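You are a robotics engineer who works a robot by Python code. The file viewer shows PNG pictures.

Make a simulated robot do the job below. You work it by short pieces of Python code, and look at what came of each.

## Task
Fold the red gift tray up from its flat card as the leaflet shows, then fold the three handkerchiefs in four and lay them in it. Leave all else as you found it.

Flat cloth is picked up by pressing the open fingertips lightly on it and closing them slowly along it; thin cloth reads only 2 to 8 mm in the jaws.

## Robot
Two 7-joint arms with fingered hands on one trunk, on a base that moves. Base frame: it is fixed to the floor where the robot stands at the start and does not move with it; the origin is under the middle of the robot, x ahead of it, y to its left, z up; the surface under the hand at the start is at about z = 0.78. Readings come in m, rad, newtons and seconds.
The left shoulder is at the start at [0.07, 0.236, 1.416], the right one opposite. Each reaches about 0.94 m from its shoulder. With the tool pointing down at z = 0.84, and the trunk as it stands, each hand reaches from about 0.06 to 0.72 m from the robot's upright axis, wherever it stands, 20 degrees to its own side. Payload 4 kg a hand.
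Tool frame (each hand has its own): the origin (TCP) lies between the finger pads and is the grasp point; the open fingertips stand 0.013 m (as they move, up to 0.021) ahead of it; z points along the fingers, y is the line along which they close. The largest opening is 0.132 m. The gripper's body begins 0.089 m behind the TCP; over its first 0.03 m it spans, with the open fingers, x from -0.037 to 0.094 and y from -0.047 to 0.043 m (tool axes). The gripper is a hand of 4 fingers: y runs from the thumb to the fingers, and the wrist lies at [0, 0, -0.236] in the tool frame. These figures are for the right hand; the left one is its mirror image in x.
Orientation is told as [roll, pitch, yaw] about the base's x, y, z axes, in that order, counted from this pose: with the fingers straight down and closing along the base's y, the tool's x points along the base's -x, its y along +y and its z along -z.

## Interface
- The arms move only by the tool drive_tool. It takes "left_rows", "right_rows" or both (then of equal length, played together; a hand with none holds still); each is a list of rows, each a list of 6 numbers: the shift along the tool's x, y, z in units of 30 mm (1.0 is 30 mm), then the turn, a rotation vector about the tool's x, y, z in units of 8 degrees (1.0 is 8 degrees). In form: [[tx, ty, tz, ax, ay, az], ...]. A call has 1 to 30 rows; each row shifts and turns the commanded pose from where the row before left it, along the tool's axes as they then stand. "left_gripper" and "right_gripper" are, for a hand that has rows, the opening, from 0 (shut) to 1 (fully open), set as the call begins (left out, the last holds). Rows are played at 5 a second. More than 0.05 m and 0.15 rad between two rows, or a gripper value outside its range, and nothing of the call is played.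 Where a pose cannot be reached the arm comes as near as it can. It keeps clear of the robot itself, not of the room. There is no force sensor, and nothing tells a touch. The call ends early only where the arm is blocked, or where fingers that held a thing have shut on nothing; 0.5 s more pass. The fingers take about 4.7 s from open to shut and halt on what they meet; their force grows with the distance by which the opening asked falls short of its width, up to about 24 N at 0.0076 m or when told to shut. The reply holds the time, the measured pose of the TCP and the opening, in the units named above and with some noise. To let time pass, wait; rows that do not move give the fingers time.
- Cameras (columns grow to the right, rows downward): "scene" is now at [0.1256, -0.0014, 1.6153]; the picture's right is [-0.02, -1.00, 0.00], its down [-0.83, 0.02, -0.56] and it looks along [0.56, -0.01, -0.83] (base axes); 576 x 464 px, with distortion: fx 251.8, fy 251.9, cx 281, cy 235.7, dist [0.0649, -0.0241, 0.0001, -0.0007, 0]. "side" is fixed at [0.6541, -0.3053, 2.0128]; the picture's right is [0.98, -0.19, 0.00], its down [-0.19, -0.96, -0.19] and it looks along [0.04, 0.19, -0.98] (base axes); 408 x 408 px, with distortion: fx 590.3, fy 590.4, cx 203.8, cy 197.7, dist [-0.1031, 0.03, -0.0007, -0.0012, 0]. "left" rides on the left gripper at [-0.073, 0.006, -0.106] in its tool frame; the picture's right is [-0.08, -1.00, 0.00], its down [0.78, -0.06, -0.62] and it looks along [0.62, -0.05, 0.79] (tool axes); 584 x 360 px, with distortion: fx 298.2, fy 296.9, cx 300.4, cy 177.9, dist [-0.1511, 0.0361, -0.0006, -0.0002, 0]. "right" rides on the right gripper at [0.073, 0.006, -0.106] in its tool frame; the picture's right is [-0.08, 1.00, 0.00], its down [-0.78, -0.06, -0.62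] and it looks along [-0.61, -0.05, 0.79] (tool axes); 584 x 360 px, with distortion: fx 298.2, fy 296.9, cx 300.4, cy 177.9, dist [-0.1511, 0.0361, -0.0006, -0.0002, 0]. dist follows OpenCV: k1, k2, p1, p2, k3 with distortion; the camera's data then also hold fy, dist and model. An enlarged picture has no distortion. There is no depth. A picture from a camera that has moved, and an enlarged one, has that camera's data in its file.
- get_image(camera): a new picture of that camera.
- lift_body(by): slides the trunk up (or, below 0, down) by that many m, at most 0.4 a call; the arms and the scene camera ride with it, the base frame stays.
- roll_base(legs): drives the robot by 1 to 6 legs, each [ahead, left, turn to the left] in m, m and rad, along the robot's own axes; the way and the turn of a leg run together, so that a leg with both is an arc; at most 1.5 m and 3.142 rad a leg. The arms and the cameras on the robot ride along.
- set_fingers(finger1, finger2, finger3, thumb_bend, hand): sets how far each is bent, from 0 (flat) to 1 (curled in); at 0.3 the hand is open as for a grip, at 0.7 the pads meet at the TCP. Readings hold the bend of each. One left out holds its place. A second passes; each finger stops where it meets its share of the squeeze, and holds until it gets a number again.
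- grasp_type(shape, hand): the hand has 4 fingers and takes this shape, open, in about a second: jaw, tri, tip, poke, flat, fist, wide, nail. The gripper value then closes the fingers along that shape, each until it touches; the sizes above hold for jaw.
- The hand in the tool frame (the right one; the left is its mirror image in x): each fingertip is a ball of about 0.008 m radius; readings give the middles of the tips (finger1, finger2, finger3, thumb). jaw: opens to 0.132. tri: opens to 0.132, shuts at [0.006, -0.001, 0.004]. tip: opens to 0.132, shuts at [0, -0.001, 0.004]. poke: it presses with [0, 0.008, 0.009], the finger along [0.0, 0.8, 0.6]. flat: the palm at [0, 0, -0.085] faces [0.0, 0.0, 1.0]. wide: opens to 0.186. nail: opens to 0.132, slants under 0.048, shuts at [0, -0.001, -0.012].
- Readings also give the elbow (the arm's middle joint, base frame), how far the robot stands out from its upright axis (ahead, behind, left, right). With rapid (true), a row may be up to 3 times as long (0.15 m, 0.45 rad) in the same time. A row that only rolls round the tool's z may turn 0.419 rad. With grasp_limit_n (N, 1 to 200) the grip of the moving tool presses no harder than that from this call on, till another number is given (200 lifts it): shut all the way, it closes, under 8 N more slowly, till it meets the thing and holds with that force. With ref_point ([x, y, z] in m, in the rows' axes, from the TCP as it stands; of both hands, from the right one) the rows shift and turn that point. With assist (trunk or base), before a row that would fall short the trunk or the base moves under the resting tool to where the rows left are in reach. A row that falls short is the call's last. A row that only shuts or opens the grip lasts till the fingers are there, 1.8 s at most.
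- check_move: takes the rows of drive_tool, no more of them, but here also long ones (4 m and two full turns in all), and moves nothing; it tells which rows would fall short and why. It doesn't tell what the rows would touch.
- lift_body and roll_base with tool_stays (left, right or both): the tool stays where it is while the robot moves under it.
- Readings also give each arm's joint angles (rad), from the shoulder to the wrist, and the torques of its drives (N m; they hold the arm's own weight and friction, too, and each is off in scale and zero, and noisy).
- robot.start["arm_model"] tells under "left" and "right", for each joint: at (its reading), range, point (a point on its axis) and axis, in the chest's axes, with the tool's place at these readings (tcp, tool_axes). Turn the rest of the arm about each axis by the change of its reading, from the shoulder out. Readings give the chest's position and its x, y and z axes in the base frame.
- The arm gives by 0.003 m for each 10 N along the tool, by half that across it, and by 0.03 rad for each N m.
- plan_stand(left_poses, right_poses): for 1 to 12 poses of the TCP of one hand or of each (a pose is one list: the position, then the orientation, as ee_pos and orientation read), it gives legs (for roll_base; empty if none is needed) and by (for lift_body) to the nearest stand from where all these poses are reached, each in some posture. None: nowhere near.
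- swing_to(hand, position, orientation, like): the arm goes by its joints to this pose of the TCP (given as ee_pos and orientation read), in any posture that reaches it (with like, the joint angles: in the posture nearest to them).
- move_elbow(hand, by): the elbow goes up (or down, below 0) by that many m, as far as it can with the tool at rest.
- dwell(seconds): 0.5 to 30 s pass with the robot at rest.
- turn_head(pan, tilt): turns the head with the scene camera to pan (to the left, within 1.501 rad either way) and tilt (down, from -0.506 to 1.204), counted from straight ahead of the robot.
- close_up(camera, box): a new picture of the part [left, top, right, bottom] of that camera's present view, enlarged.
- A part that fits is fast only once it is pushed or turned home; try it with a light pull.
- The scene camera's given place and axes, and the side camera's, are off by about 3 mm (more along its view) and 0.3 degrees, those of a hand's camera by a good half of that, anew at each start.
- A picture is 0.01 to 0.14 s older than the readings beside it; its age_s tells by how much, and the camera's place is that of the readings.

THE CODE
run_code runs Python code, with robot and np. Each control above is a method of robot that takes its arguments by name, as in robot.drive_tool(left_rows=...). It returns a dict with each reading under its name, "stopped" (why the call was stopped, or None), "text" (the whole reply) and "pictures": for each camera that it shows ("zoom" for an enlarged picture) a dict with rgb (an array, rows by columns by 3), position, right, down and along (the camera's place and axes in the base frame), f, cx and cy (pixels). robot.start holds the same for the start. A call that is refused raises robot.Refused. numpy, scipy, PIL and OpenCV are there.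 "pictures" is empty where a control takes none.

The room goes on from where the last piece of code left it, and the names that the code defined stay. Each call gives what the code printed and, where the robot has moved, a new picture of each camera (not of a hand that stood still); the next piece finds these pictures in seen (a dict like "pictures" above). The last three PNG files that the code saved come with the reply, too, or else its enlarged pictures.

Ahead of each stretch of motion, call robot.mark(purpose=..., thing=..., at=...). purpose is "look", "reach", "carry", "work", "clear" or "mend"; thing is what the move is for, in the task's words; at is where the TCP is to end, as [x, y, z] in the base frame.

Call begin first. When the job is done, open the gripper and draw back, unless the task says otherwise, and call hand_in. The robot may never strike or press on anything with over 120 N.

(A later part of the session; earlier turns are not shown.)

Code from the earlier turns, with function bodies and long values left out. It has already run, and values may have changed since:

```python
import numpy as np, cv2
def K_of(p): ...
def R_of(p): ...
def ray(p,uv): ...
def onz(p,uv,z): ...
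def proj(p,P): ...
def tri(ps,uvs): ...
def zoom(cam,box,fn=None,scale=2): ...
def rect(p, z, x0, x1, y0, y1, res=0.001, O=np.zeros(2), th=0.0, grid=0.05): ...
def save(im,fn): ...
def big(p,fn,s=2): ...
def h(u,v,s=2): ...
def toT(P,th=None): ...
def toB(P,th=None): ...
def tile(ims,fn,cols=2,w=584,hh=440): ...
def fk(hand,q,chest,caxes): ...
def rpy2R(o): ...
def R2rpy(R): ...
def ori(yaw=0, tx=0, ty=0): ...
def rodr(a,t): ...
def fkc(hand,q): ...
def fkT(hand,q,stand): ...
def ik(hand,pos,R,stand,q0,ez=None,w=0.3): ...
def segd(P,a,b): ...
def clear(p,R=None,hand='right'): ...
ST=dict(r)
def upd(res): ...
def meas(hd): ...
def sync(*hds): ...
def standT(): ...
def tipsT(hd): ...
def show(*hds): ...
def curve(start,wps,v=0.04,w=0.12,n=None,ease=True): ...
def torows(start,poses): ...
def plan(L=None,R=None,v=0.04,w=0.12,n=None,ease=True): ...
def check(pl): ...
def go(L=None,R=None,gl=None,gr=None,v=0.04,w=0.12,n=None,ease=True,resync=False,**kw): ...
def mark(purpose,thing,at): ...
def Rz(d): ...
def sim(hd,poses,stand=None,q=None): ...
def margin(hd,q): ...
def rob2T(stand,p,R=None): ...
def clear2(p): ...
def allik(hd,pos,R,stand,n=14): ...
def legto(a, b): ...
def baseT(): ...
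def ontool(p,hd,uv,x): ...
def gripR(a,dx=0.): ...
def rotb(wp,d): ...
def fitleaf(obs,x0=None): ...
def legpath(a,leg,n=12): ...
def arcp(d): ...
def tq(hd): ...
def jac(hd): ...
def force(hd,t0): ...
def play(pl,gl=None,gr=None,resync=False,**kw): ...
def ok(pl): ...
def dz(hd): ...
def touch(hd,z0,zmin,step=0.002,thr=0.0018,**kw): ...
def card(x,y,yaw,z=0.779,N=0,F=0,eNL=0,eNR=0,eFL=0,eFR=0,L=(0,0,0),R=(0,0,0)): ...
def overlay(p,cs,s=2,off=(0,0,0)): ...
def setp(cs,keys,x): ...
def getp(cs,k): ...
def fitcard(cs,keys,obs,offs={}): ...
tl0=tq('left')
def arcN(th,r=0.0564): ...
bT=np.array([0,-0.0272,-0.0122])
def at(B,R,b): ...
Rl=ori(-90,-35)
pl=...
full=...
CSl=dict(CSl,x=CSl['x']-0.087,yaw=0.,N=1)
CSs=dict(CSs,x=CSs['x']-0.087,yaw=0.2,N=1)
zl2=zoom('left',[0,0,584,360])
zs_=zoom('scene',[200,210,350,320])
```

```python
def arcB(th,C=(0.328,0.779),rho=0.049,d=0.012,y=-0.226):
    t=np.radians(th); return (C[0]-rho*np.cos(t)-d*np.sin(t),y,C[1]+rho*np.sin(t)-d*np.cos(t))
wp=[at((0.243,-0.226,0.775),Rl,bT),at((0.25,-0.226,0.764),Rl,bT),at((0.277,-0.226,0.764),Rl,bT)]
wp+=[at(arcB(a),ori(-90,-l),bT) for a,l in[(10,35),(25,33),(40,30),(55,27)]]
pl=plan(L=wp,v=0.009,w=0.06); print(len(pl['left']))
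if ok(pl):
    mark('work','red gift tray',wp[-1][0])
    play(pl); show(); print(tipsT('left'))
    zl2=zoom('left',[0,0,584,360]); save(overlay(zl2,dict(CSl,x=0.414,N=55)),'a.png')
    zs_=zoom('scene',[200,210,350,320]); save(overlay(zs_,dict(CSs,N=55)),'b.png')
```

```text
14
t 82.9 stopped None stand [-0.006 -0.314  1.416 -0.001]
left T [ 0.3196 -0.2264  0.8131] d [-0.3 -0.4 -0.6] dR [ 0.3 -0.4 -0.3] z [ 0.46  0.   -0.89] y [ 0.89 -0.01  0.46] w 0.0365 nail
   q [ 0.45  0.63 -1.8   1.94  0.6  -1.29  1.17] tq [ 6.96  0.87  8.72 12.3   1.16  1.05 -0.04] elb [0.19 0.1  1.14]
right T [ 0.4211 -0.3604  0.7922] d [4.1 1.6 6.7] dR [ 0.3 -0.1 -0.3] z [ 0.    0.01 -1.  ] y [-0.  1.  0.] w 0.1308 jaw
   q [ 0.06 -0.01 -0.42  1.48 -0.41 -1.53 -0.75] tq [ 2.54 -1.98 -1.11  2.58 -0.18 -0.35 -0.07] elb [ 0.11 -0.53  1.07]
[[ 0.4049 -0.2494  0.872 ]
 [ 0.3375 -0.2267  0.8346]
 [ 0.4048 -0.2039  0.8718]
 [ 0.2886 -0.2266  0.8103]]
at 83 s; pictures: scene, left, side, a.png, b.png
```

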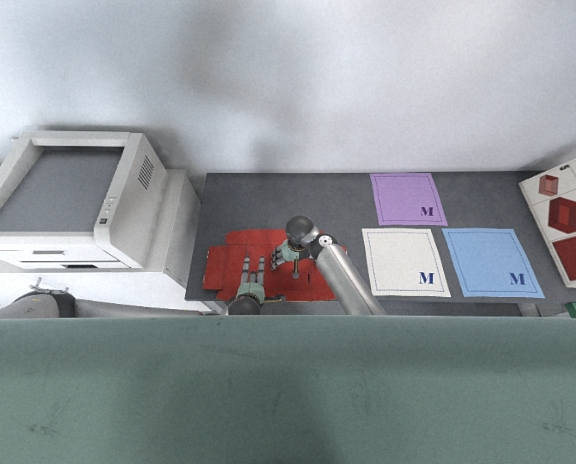

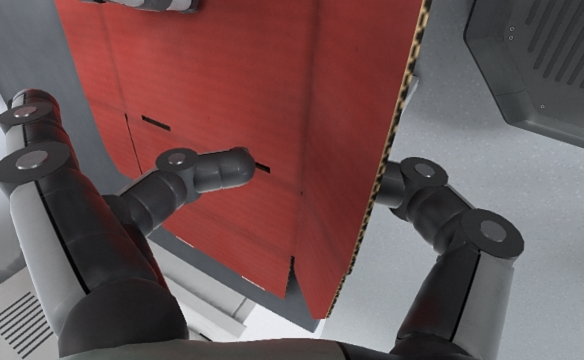

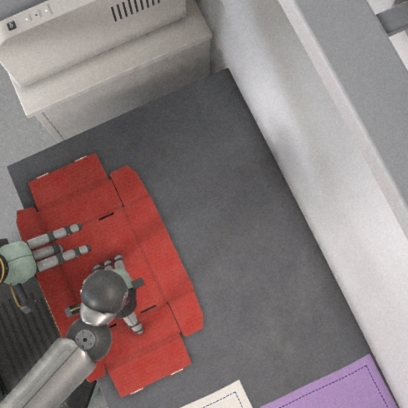

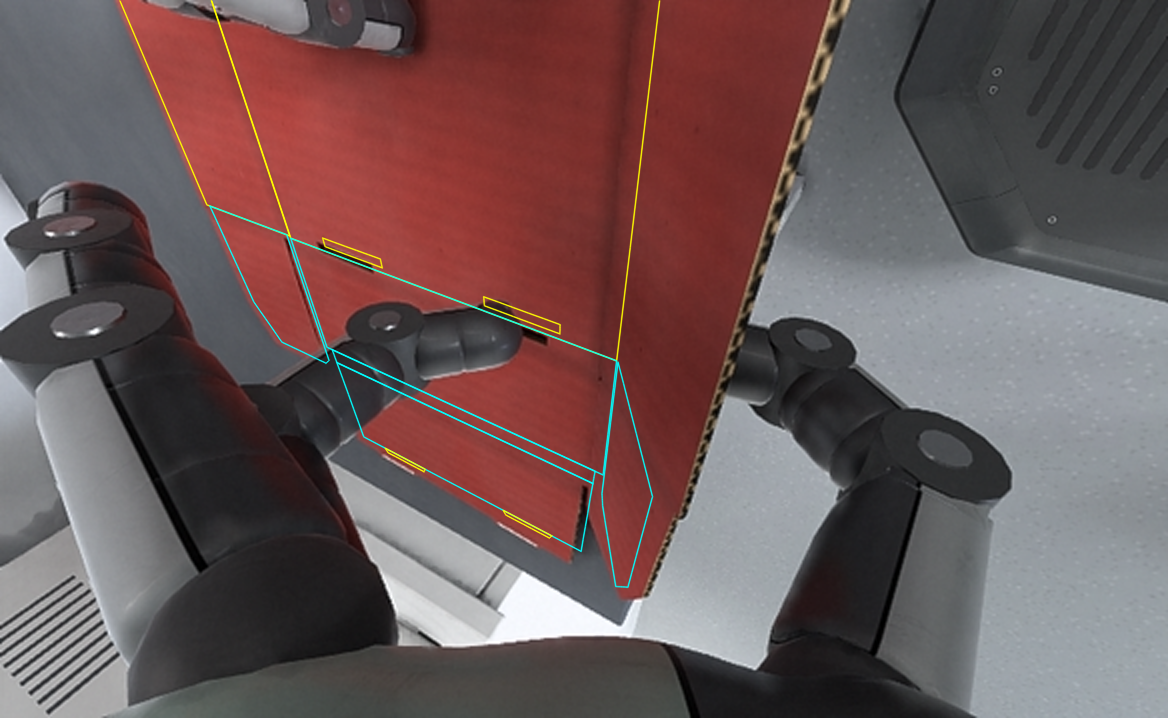

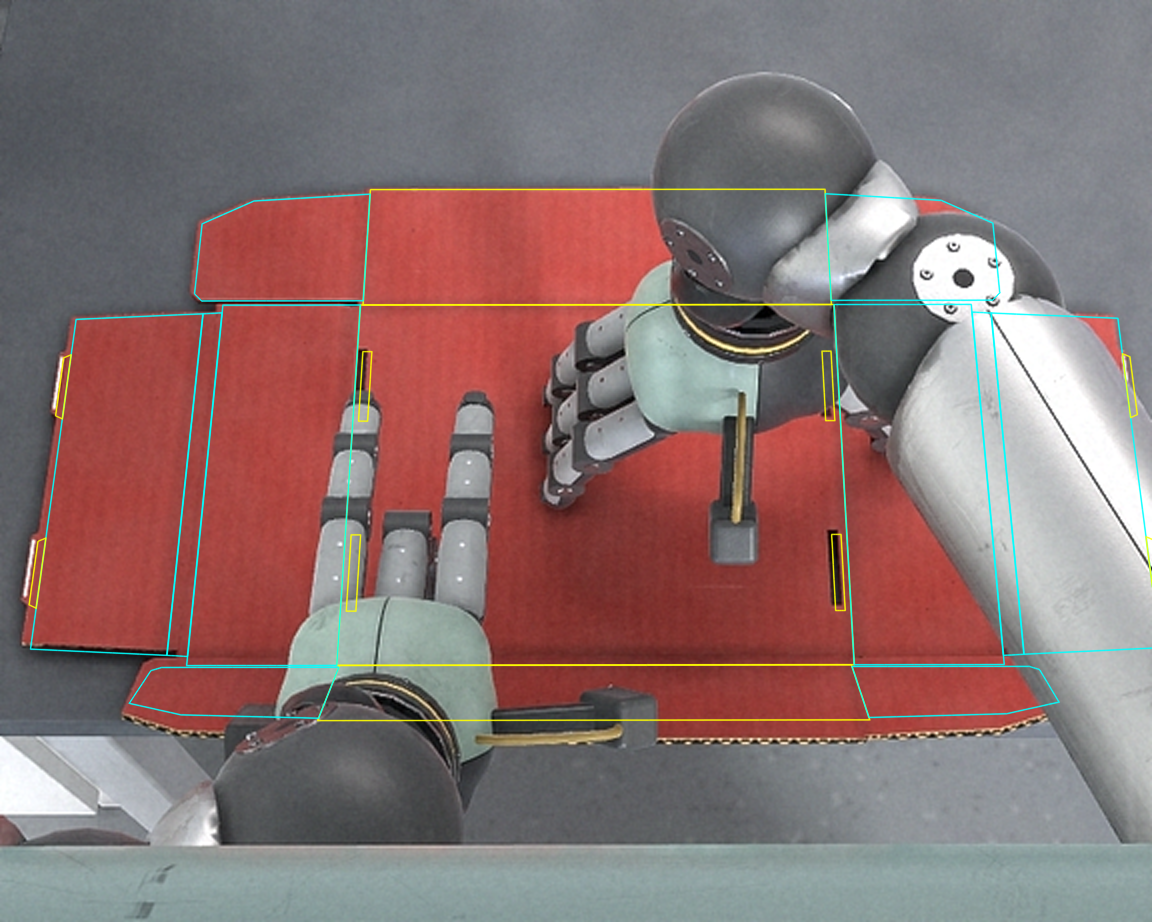

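```python
wp=[at(arcB(a,C=(0.331,0.779)),ori(-90,-l),bT) for a,l in[(70,24),(85,20),(100,16)]]
pl=plan(L=wp,R=[((0.418,-0.362,0.782),None)]*3,v=0.008,w=0.06); print(len(pl['left']))
if ok(pl):
    mark('work','red gift tray',wp[-1][0])
    play(pl); show(); print(tipsT('left'))
    zl2=zoom('left',[0,0,584,360]); save(overlay(zl2,dict(CSl,x=0.417,N=100)),'a.png')
    zs_=zoom('scene',[200,210,350,320]); save(overlay(zs_,dict(CSs,N=100)),'b.png')
```

```text
6
t 84.8 stopped None stand [-0.007 -0.315  1.417 -0.001]
left T [ 0.356  -0.228   0.8262] d [-1.2 -2.   1.1] dR [ 0.1 -0.1 -0.2] z [ 0.28  0.   -0.96] y [ 0.96 -0.    0.28] w 0.0354 nail
   q [-0.07  0.43 -0.82  1.93 -0.08 -1.38  0.98] tq [ 5.67  1.37  6.37 12.56  0.93  0.56 -0.06] elb [0.06 0.04 1.09]
right T [ 0.4222 -0.3599  0.7897] d [4.2 2.1 7.7] dR [ 0.2 -0.3 -0.6] z [ 0.01  0.   -1.  ] y [0. 1. 0.] w 0.1317 jaw
   q [ 0.06 -0.01 -0.43  1.47 -0.4  -1.52 -0.74] tq [ 1.89 -1.64 -0.32  1.89 -0.44 -0.39 -0.36] elb [ 0.11 -0.53  1.07]
[[ 0.4513 -0.2506  0.8672]
 [ 0.3778 -0.2281  0.8437]
 [ 0.451  -0.2051  0.867 ]
 [ 0.3265 -0.2273  0.8309]]
at 85 s; pictures: scene, left, side, a.png, b.png
```

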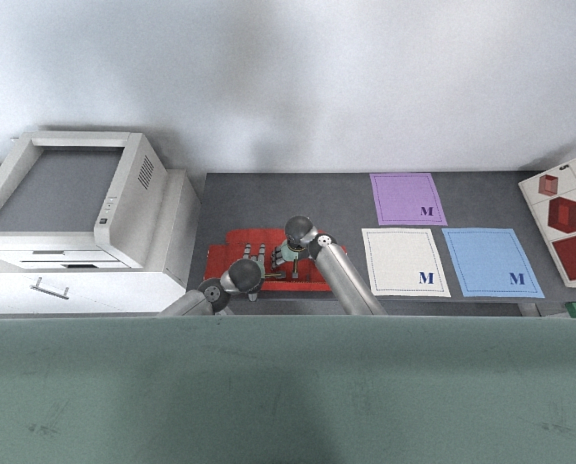

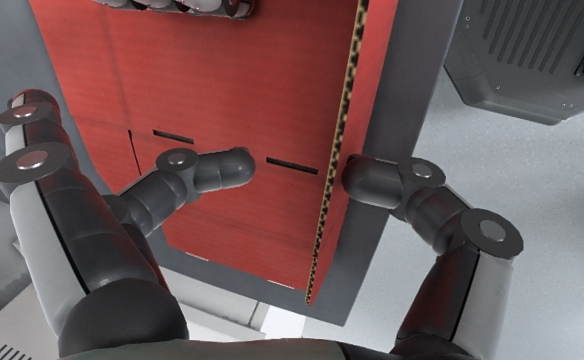

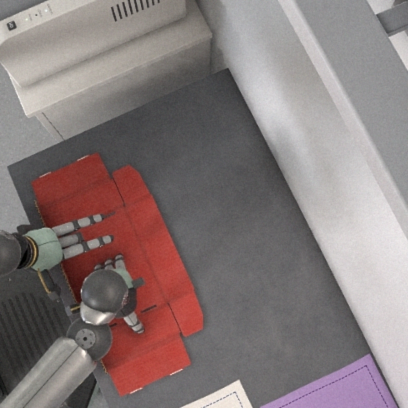

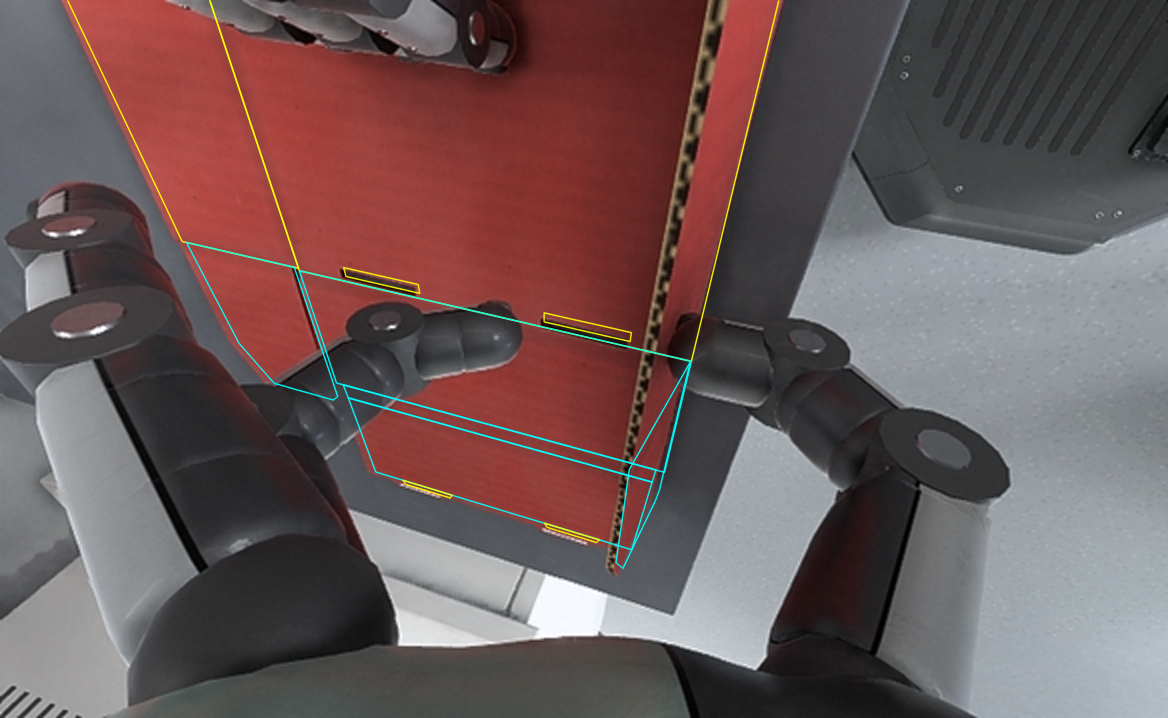

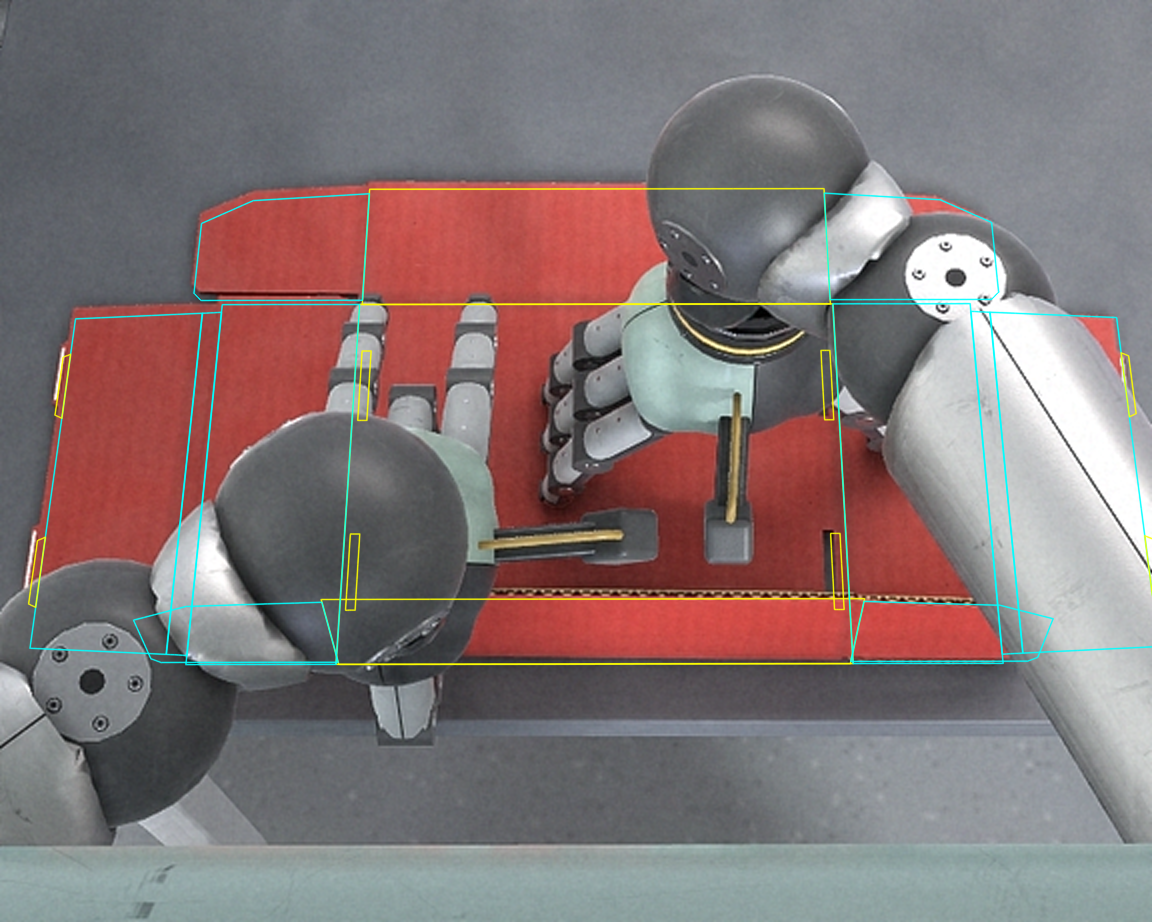

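```python
Cn=(0.332,0.779)
wp=[at(arcB(a,C=Cn),ori(-90,-l),bT) for a,l in[(109,14),(118,12)]]
go(L=wp,n=3); show('left')
zl3=zoom('left',[0,0,584,360]); zs3=zoom('scene',[200,210,350,320])
wp=[at(arcB(a,C=Cn),ori(-90,-l),bT) for a,l in[(100,14),(85,14),(68,14)]]
go(L=wp,n=5); show('left')
zl2=zoom('left',[0,0,584,360]); save(overlay(zl2,dict(CSl,x=0.418,N=90)),'a.png')
zs_=zoom('scene',[200,210,350,320]); save(overlay(zs_,dict(CSs,x=0.414,N=90)),'b.png'); save(overlay(zs3,dict(CSs,x=0.414,N=118)),'c.png')
```

```text
t 85.9 stopped None stand [-0.007 -0.315  1.417 -0.001]
left T [ 0.3731 -0.2269  0.8236] d [-0.4 -0.9  2. ] dR [0.1 0.2 0. ] z [ 0.2   0.   -0.98] y [0.98 0.   0.2 ] w 0.0354 nail
   q [-0.12  0.28 -0.61  1.87 -0.2  -1.44  0.86] tq [ 5.82 -0.53  3.9  12.65  0.63  0.82 -0.02] elb [ 0.05 -0.    1.08]
t 88.0 stopped None stand [-0.006 -0.315  1.417 -0.001]
left T [ 0.3312 -0.2279  0.8153] d [-0.7 -1.9  0.6] dR [0.1 0.1 0. ] z [ 0.24  0.   -0.97] y [ 0.97 -0.    0.24] w 0.0357 nail
   q [-0.11  0.44 -0.83  1.93 -0.07 -1.38  0.98] tq [ 3.27  0.68  3.05 11.45  0.32  0.41 -0.02] elb [0.05 0.05 1.09]
at 88 s; pictures: scene, left, side, a.png, b.png, c.png
```

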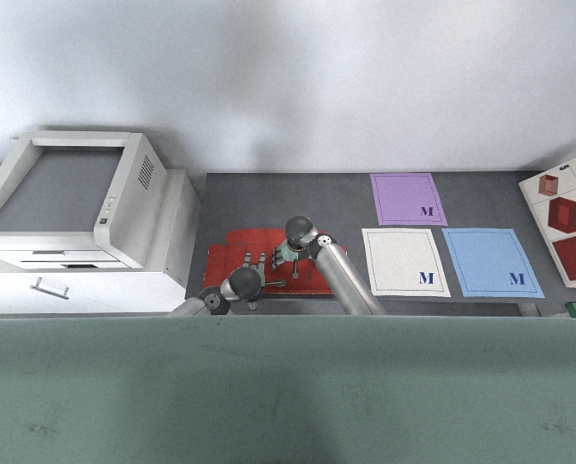

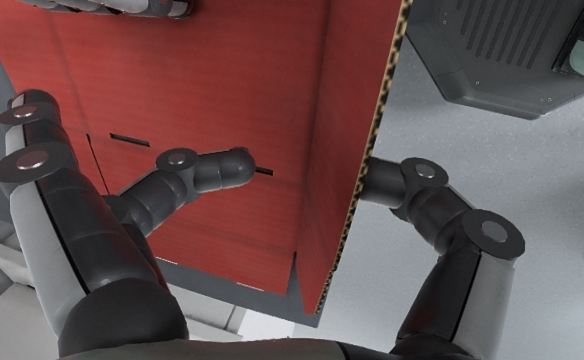

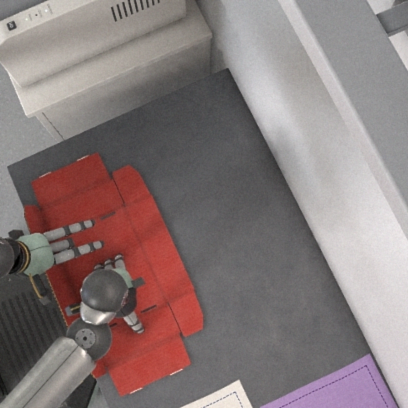

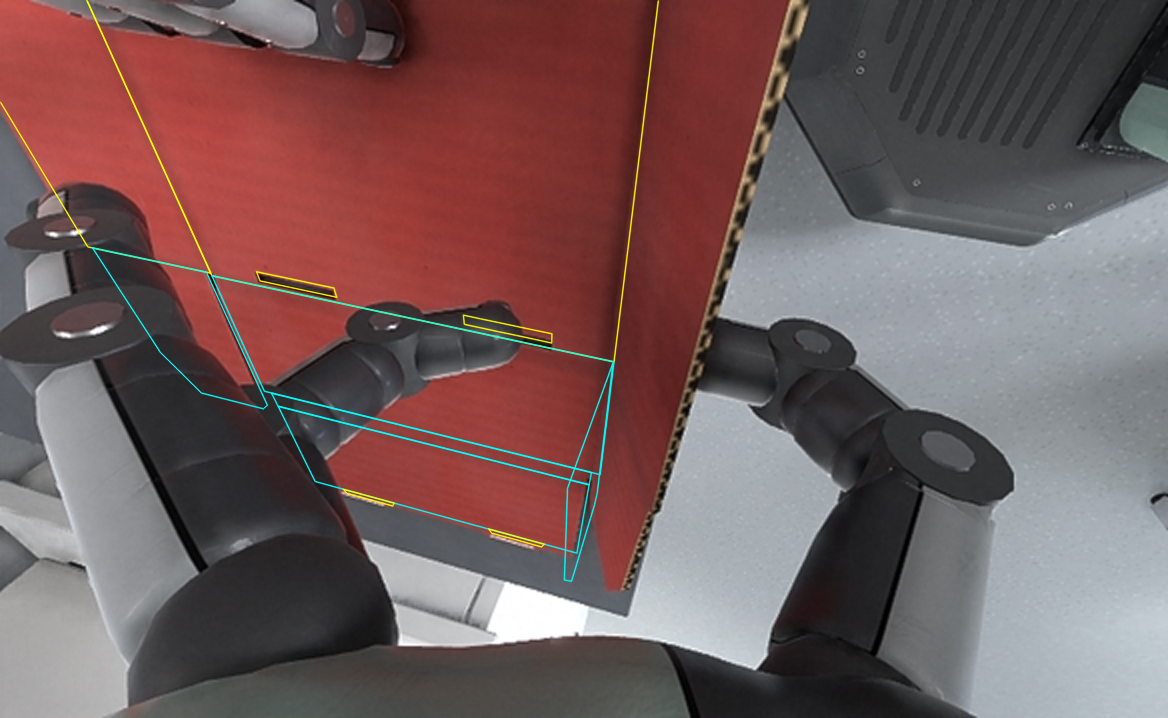

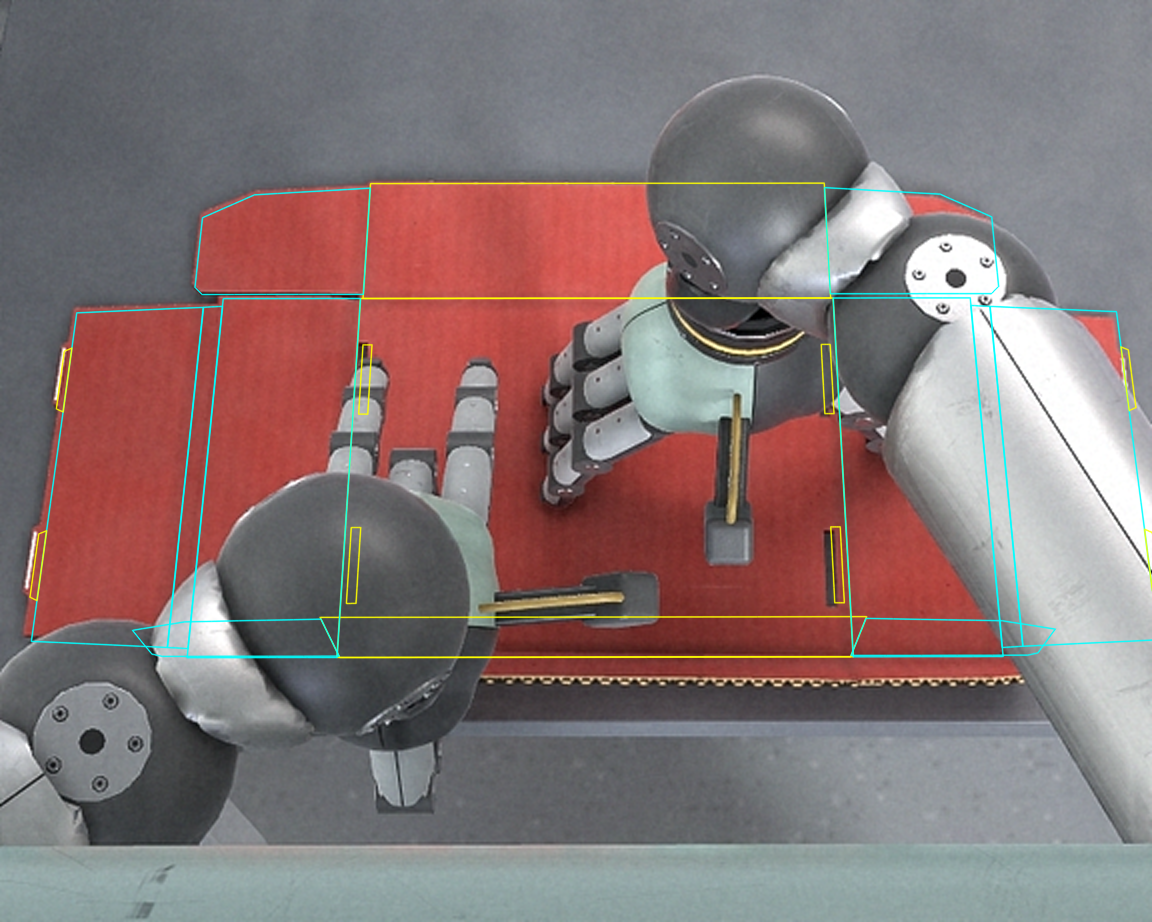

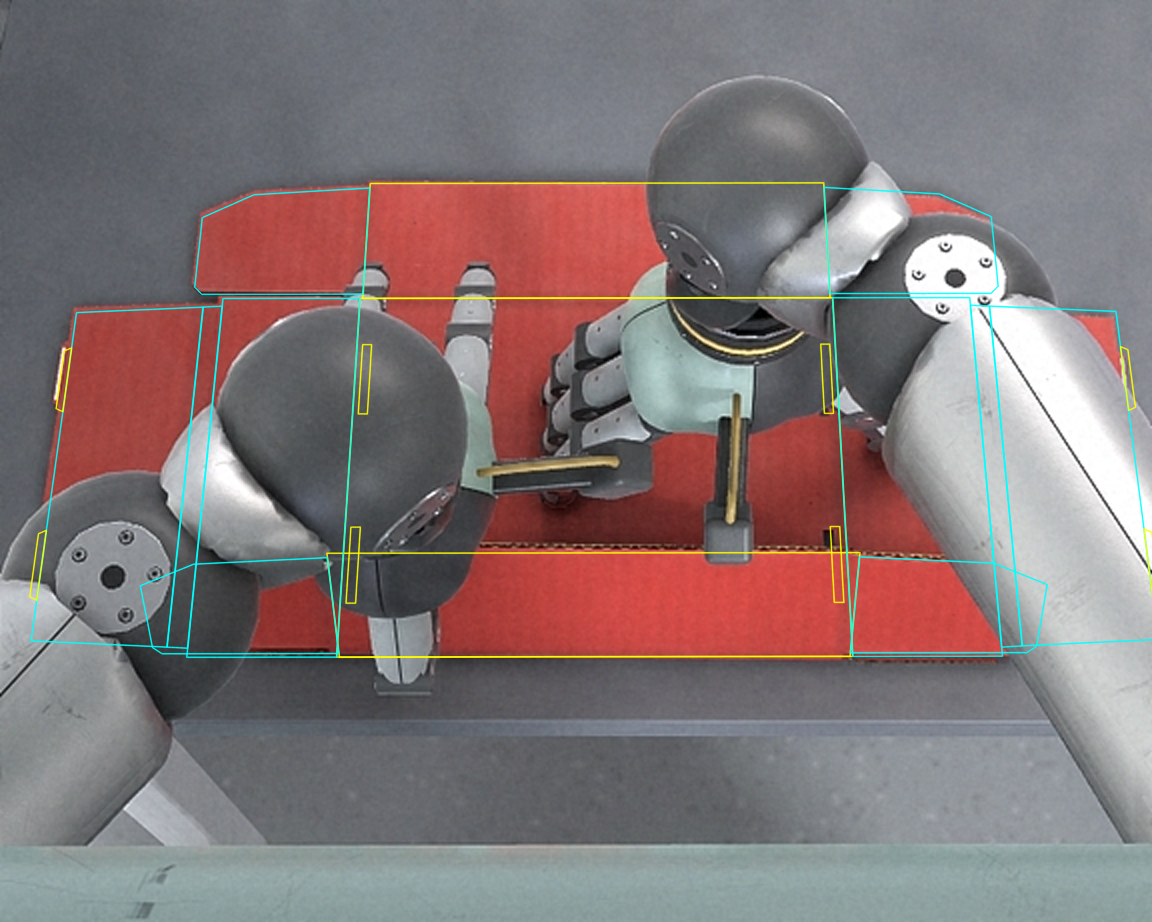

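```python
wp=[at(arcB(a,C=Cn),ori(-90,-l),bT) for a,l in[(52,18),(36,22)]]
pl=plan(L=wp,n=4)
if ok(pl):
    play(pl); show('left')
    zl2=zoom('left',[200,0,584,360]); 
    zs_=zoom('scene',[200,210,350,320]); 
    CSl=dict(CSl,x=0.418,y=-0.297); CSs=dict(CSs,x=0.4145,y=-0.3015,yaw=-0.2)
    save(overlay(zl2,dict(CSl,N=55)),'a.png'); save(overlay(zs_,dict(CSs,N=55)),'b.png')
```

```text
t 89.2 stopped None stand [-0.006 -0.315  1.416 -0.001]
left T [ 0.3149 -0.2277  0.7974] d [-0.2 -1.7  0.4] dR [0.2 0.3 0.2] z [ 0.37  0.   -0.93] y [0.93 0.   0.37] w 0.036 nail
   q [ 0.22  0.62 -1.43  1.92  0.27 -1.27  1.2 ] tq [ 3.43  1.61  5.2  11.07  0.42  0.29 -0.16] elb [0.13 0.1  1.12]
at 89 s; pictures: scene, left, side, a.png, b.png
```

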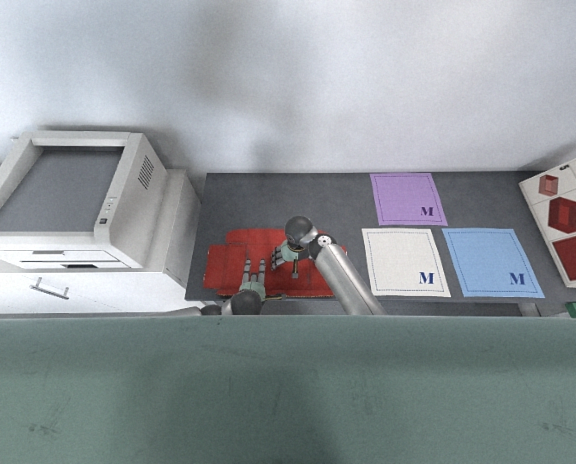

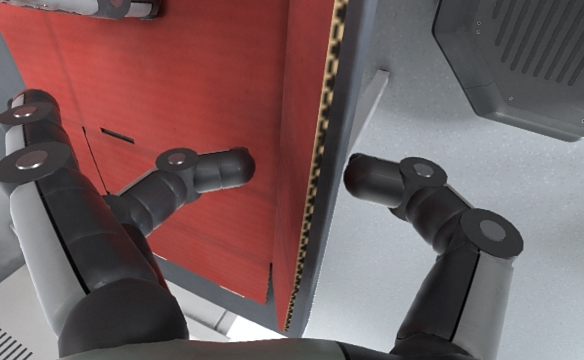

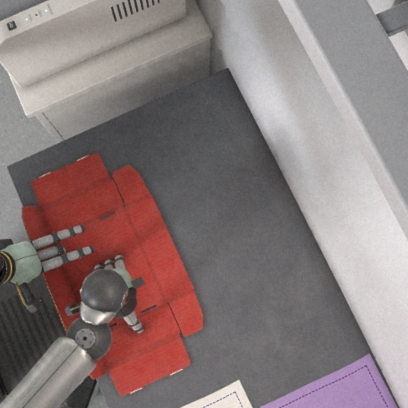

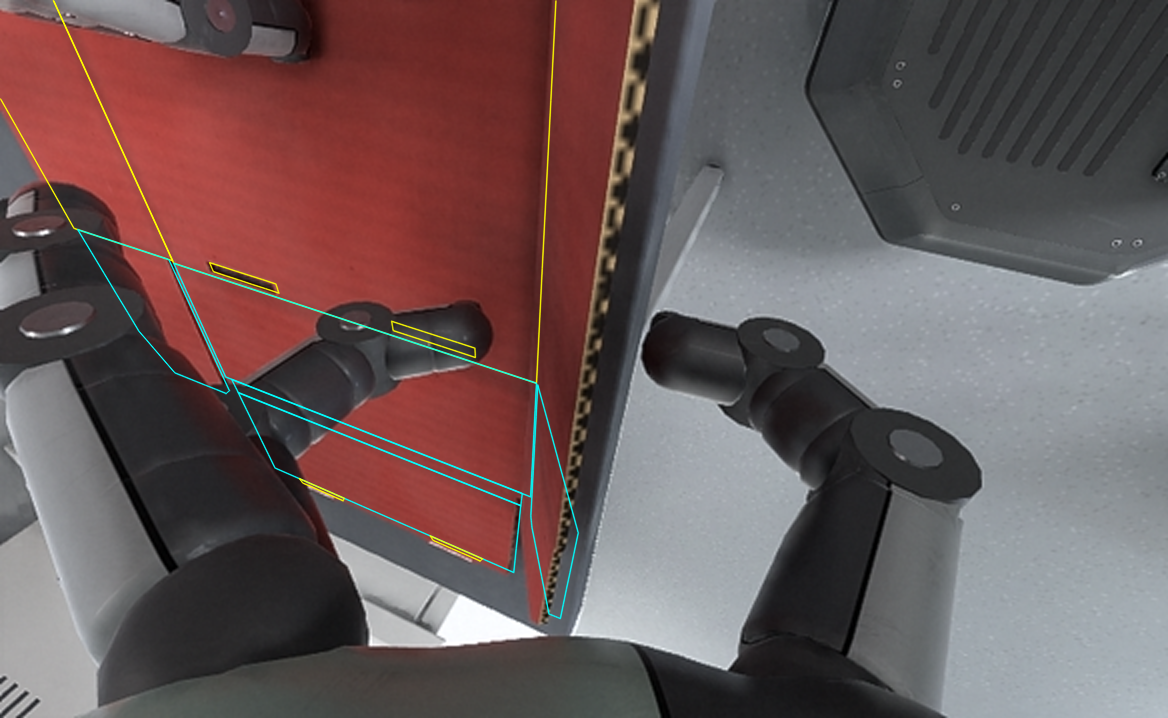

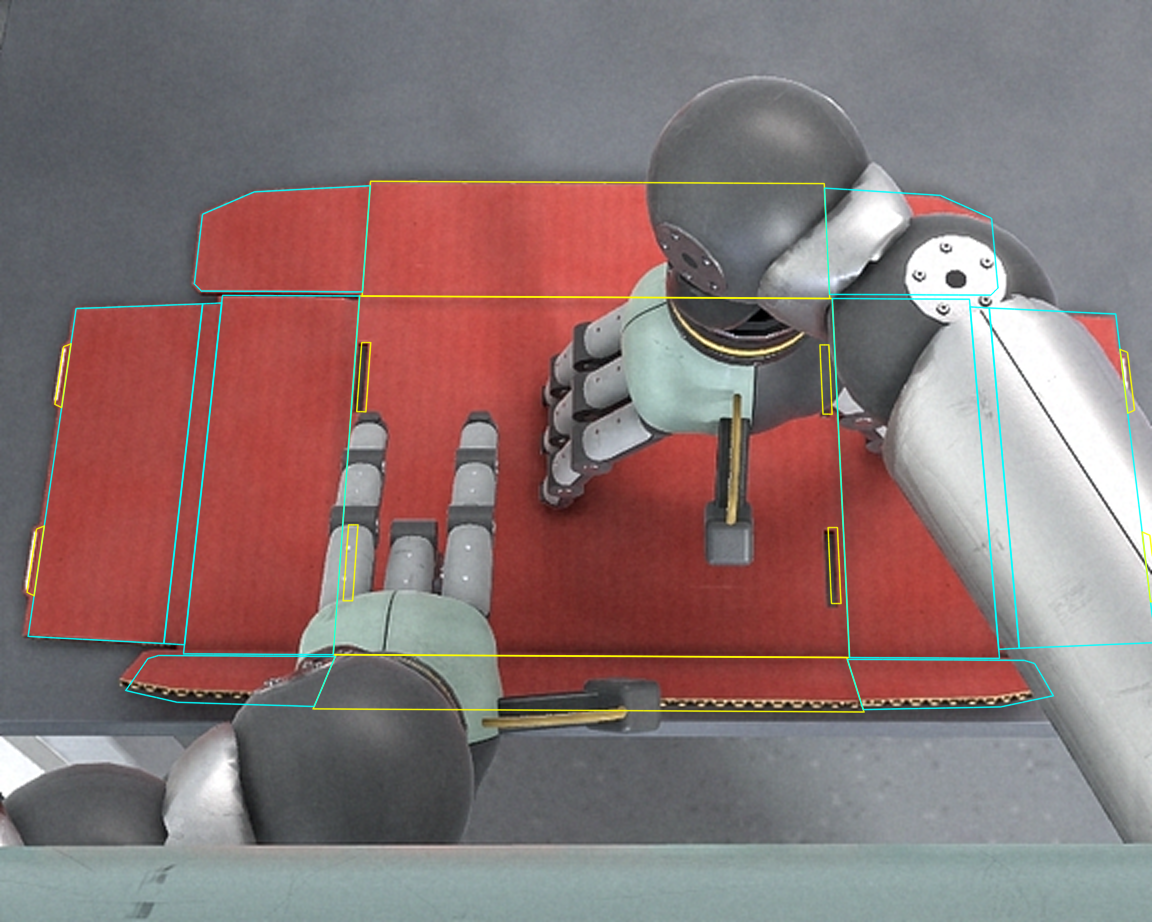

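```python
mark('work','red gift tray',at(arcB(155,C=Cn,y=-0.21),ori(-90,-12),bT)[0])
pl=plan(R=[((0.424,-0.363,0.797),None),((0.443,-0.37,0.797),None),((0.444,-0.37,0.783),None)],L=[at(arcB(52,C=Cn,y=-0.21),ori(-90,-18),bT)],n=6)
if ok(pl):
    play(pl)
    wp=[at(arcB(a,C=Cn,y=-0.21,rho=0.05),ori(-90,-l),bT) for a,l in[(70,16),(90,14),(110,12),(125,12),(140,12),(156,12)]]
    pl=plan(L=wp,v=0.009)
    if ok(pl):
        play(pl); show()
        zl3=zoom('left',[0,0,584,360]); zs3=zoom('scene',[200,210,350,320])
        save(overlay(zl3,dict(CSl,N=155)),'a.png'); save(overlay(zs3,dict(CSs,N=155)),'b.png')
```

```text
t 93.6 stopped None stand [-0.008 -0.315  1.416 -0.001]
left T [ 0.3985 -0.2121  0.8084] d [-3.5 -2.1  4.4] dR [ 0.   0.2 -0.4] z [ 0.2  -0.   -0.98] y [ 0.98 -0.01  0.2 ] w 0.0371 nail
   q [-0.09  0.25 -0.52  1.77 -0.35 -1.39  0.9 ] tq [ 5.45 -1.7   3.96  9.52  0.7   1.67 -0.05] elb [ 0.06 -0.01  1.08]
right T [ 0.4478 -0.3695  0.7895] d [3.8 0.5 6.5] dR [ 0.2 -0.4 -0.7] z [ 0.01  0.   -1.  ] y [0. 1. 0.] w 0.1302 jaw
   q [ 0.12 -0.02 -0.38  1.4  -0.41 -1.51 -0.77] tq [ 3.72 -3.25 -1.44  3.29 -0.58 -0.3  -0.32] elb [ 0.13 -0.53  1.08]
at 94 s; pictures: scene, right, left, side, a.png, b.png
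```

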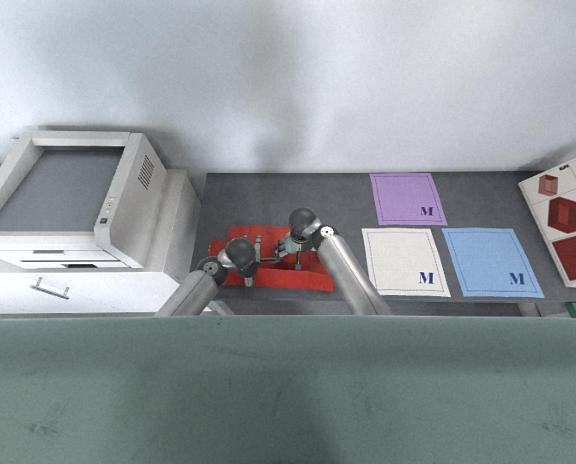

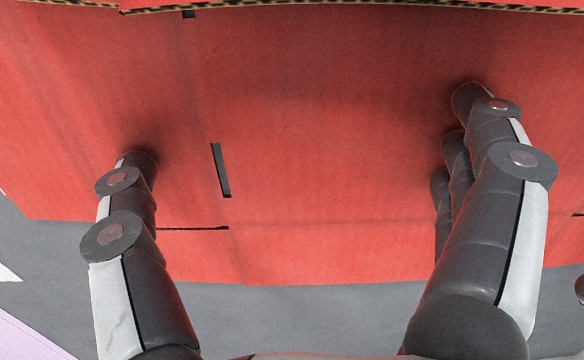

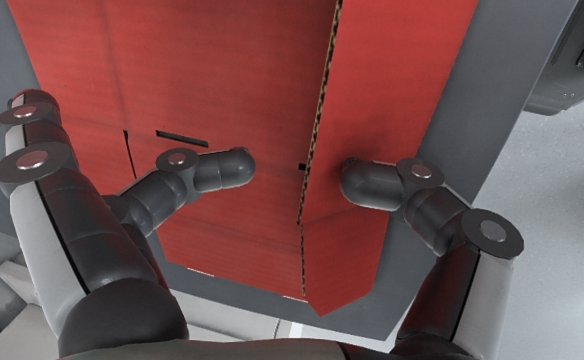

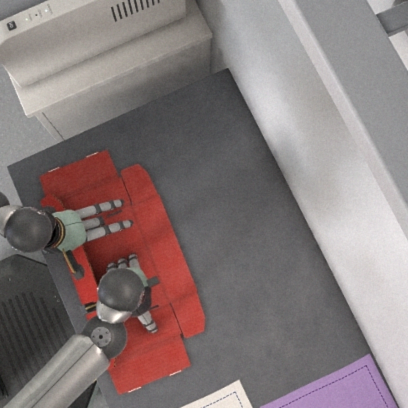

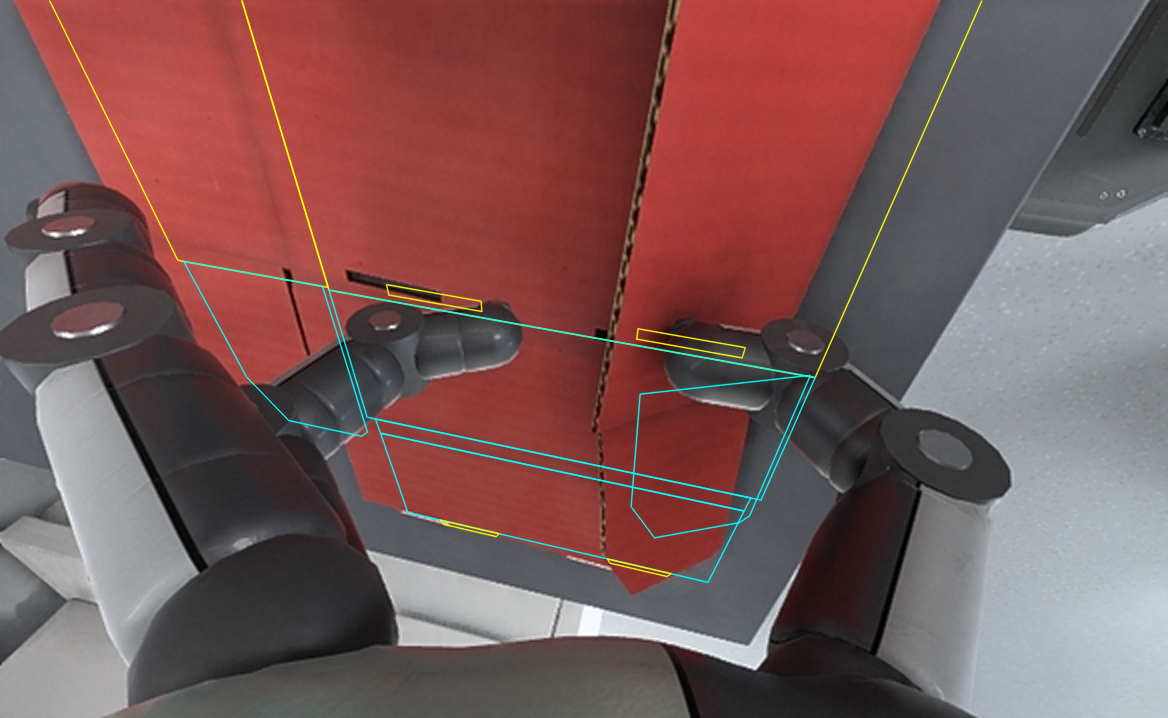

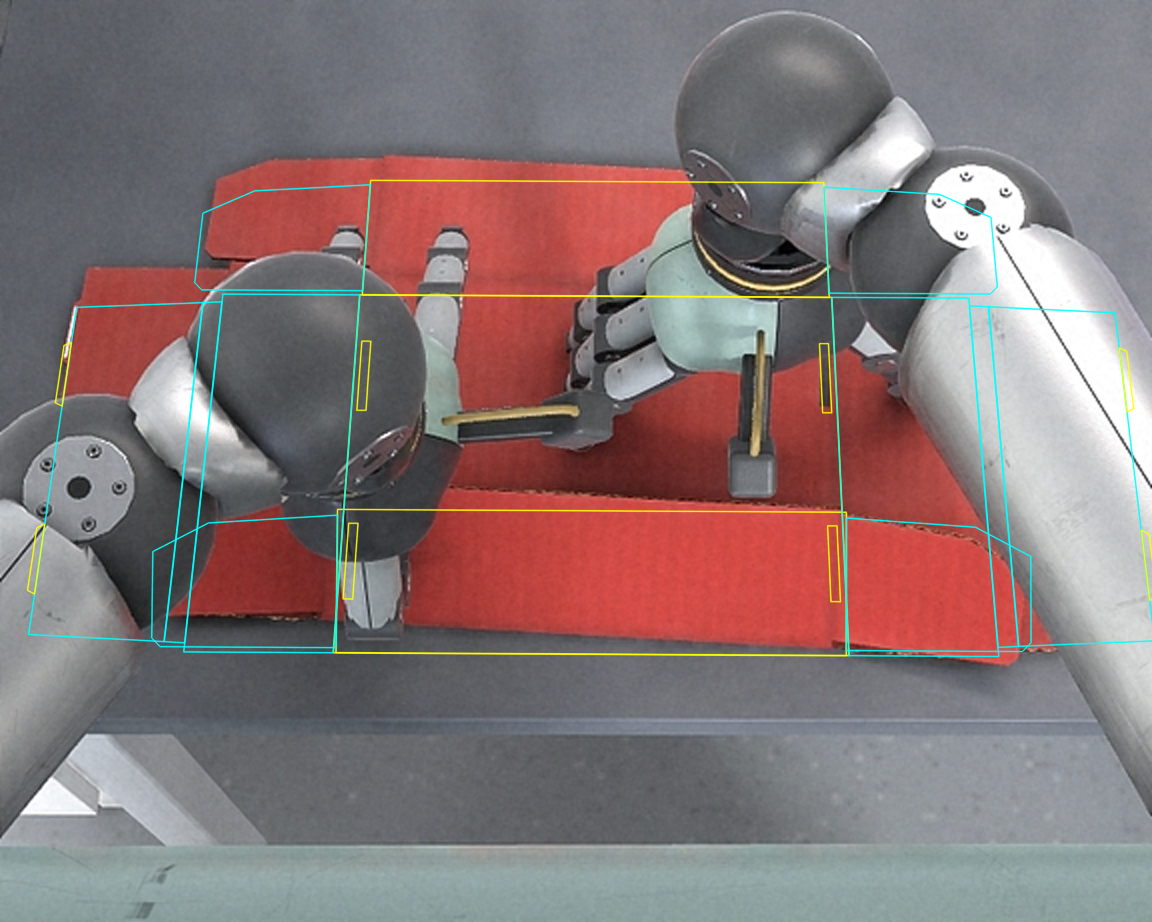

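```python
c1=fitcard(dict(CSl,N=145),['x','y','yaw','N','eNL'],[(zl3,'slotFL',2,h(346,281)),(zl3,'slotNL',3,h(595,338)),(zl3,'Li',2,h(362,500)),(zl3,'N',2,h(595,431)),(zl3,'eNL',3,h(631,594)),(zl3,'eNL',4,h(603,556)),(zl3,'eNL',1,h(735,540))])
c2=fitcard(dict(CSs,N=145),['x','y','yaw','N','eNR'],[(zs3,'Li',2,h(87,267)),(zs3,'F',2,h(384,155)),(zs3,'eFL',3,h(216,178)),(zs3,'N',3,h(842,510)),(zs3,'eNR',4,h(975,535)),(zs3,'eNR',1,h(1008,664))])
print(ST['left_fingertips'])
tile([zoom('side',[30,170,110,250])['rgb'],zoom('side',[75,310,155,390])['rgb'],zoom('right',[0,0,200,80])['rgb'],zoom('scene',[295,262,345,300])['rgb']],'c.png')
```

```text
{'x': np.float64(0.4272), 'y': np.float64(-0.2961), 'yaw': np.float64(-3.2389), 'z': np.float64(0.7781), 'N': np.float64(141.7278), 'eNL': np.float64(-12.7411)} res mm [ 0.4 -0.1 -1.4 -0.7  1.8 -1.   0.2 -1.7  1.8 -0.9  1.8  0.7 -4.2  2.2]
{'x': np.float64(0.4238), 'y': np.float64(-0.3), 'yaw': np.float64(-3.0109), 'z': np.float64(0.7727), 'N': np.float64(143.1213), 'eNR': np.float64(-10.0785)} res mm [ 0.2 -0.2 -0.  -0.5  0.2  0.7 -0.5 -0.3 -1.2  1.   1.3 -0.6]
[[-0.0222, 0.103, -0.013], [0.0, 0.0258, -0.0108], [0.0233, 0.1025, -0.0128], [-0.0001, -0.0257, -0.015]]
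at 94 s; pictures: c.png
```

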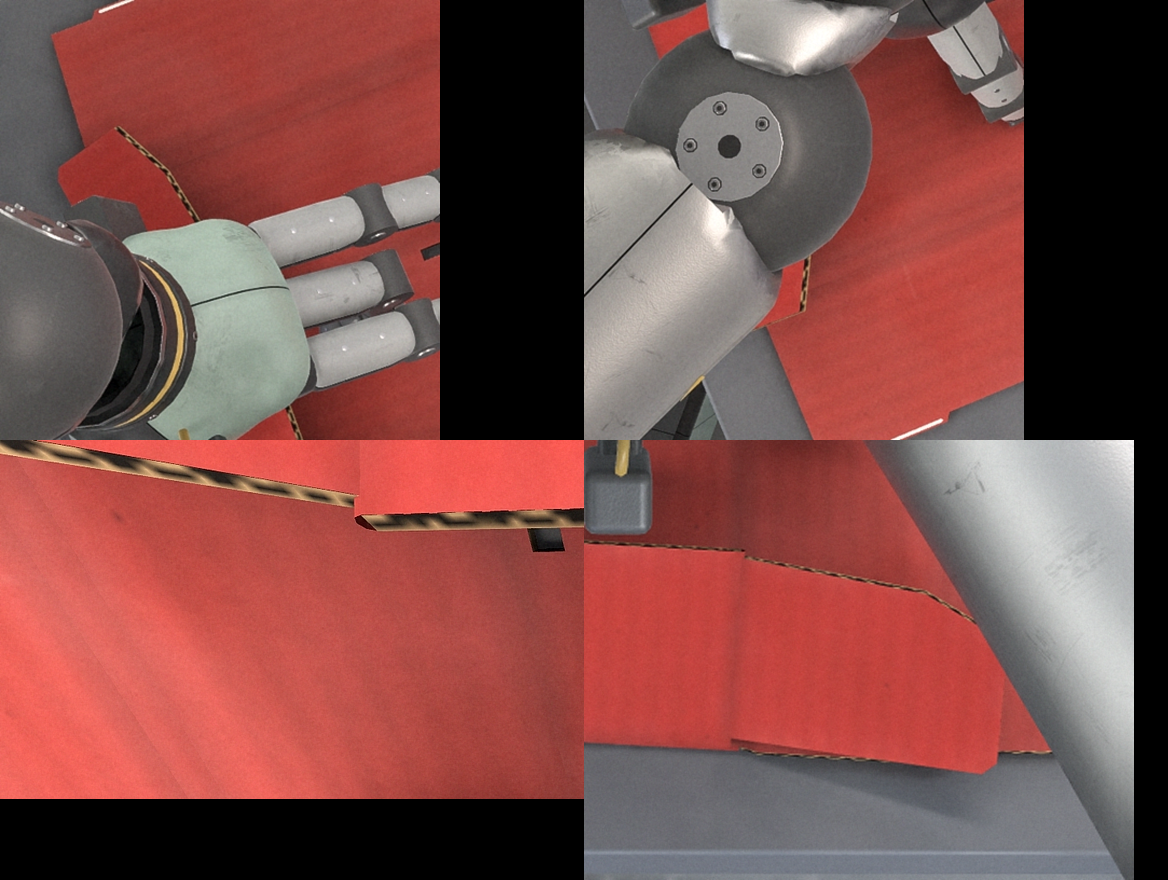

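```python
Cn=(0.345,0.779)
wp=[at(arcB(a,C=Cn,y=-0.21,rho=0.05),ori(-90,-l),bT) for a,l in[(125,12),(105,12),(85,12),(68,12)]]
pl=plan(L=wp,v=0.012)
if ok(pl):
    play(pl); show('left')
    zl3=zoom('left',[0,0,584,360]); zs3=zoom('scene',[200,210,350,320])
    CSl=dict(c1,N=80,eNL=0); CSs=dict(c2,N=80,eNR=0)
    save(overlay(zl3,CSl),'a.png'); save(overlay(zs3,CSs),'b.png')
```

```text
t 95.5 stopped None stand [-0.006 -0.315  1.416 -0.001]
left T [ 0.3441 -0.2121  0.8154] d [-0.2 -2.1  0.8] dR [-0.  -0.2 -0.1] z [ 0.21 -0.   -0.98] y [ 0.98 -0.    0.21] w 0.0357 nail
   q [-0.17  0.37 -0.64  1.92 -0.27 -1.39  0.98] tq [ 2.32 -0.16  2.84 11.23  0.12  0.32 -0.18] elb [0.03 0.03 1.09]
at 95 s; pictures: scene, left, side, a.png, b.png
```

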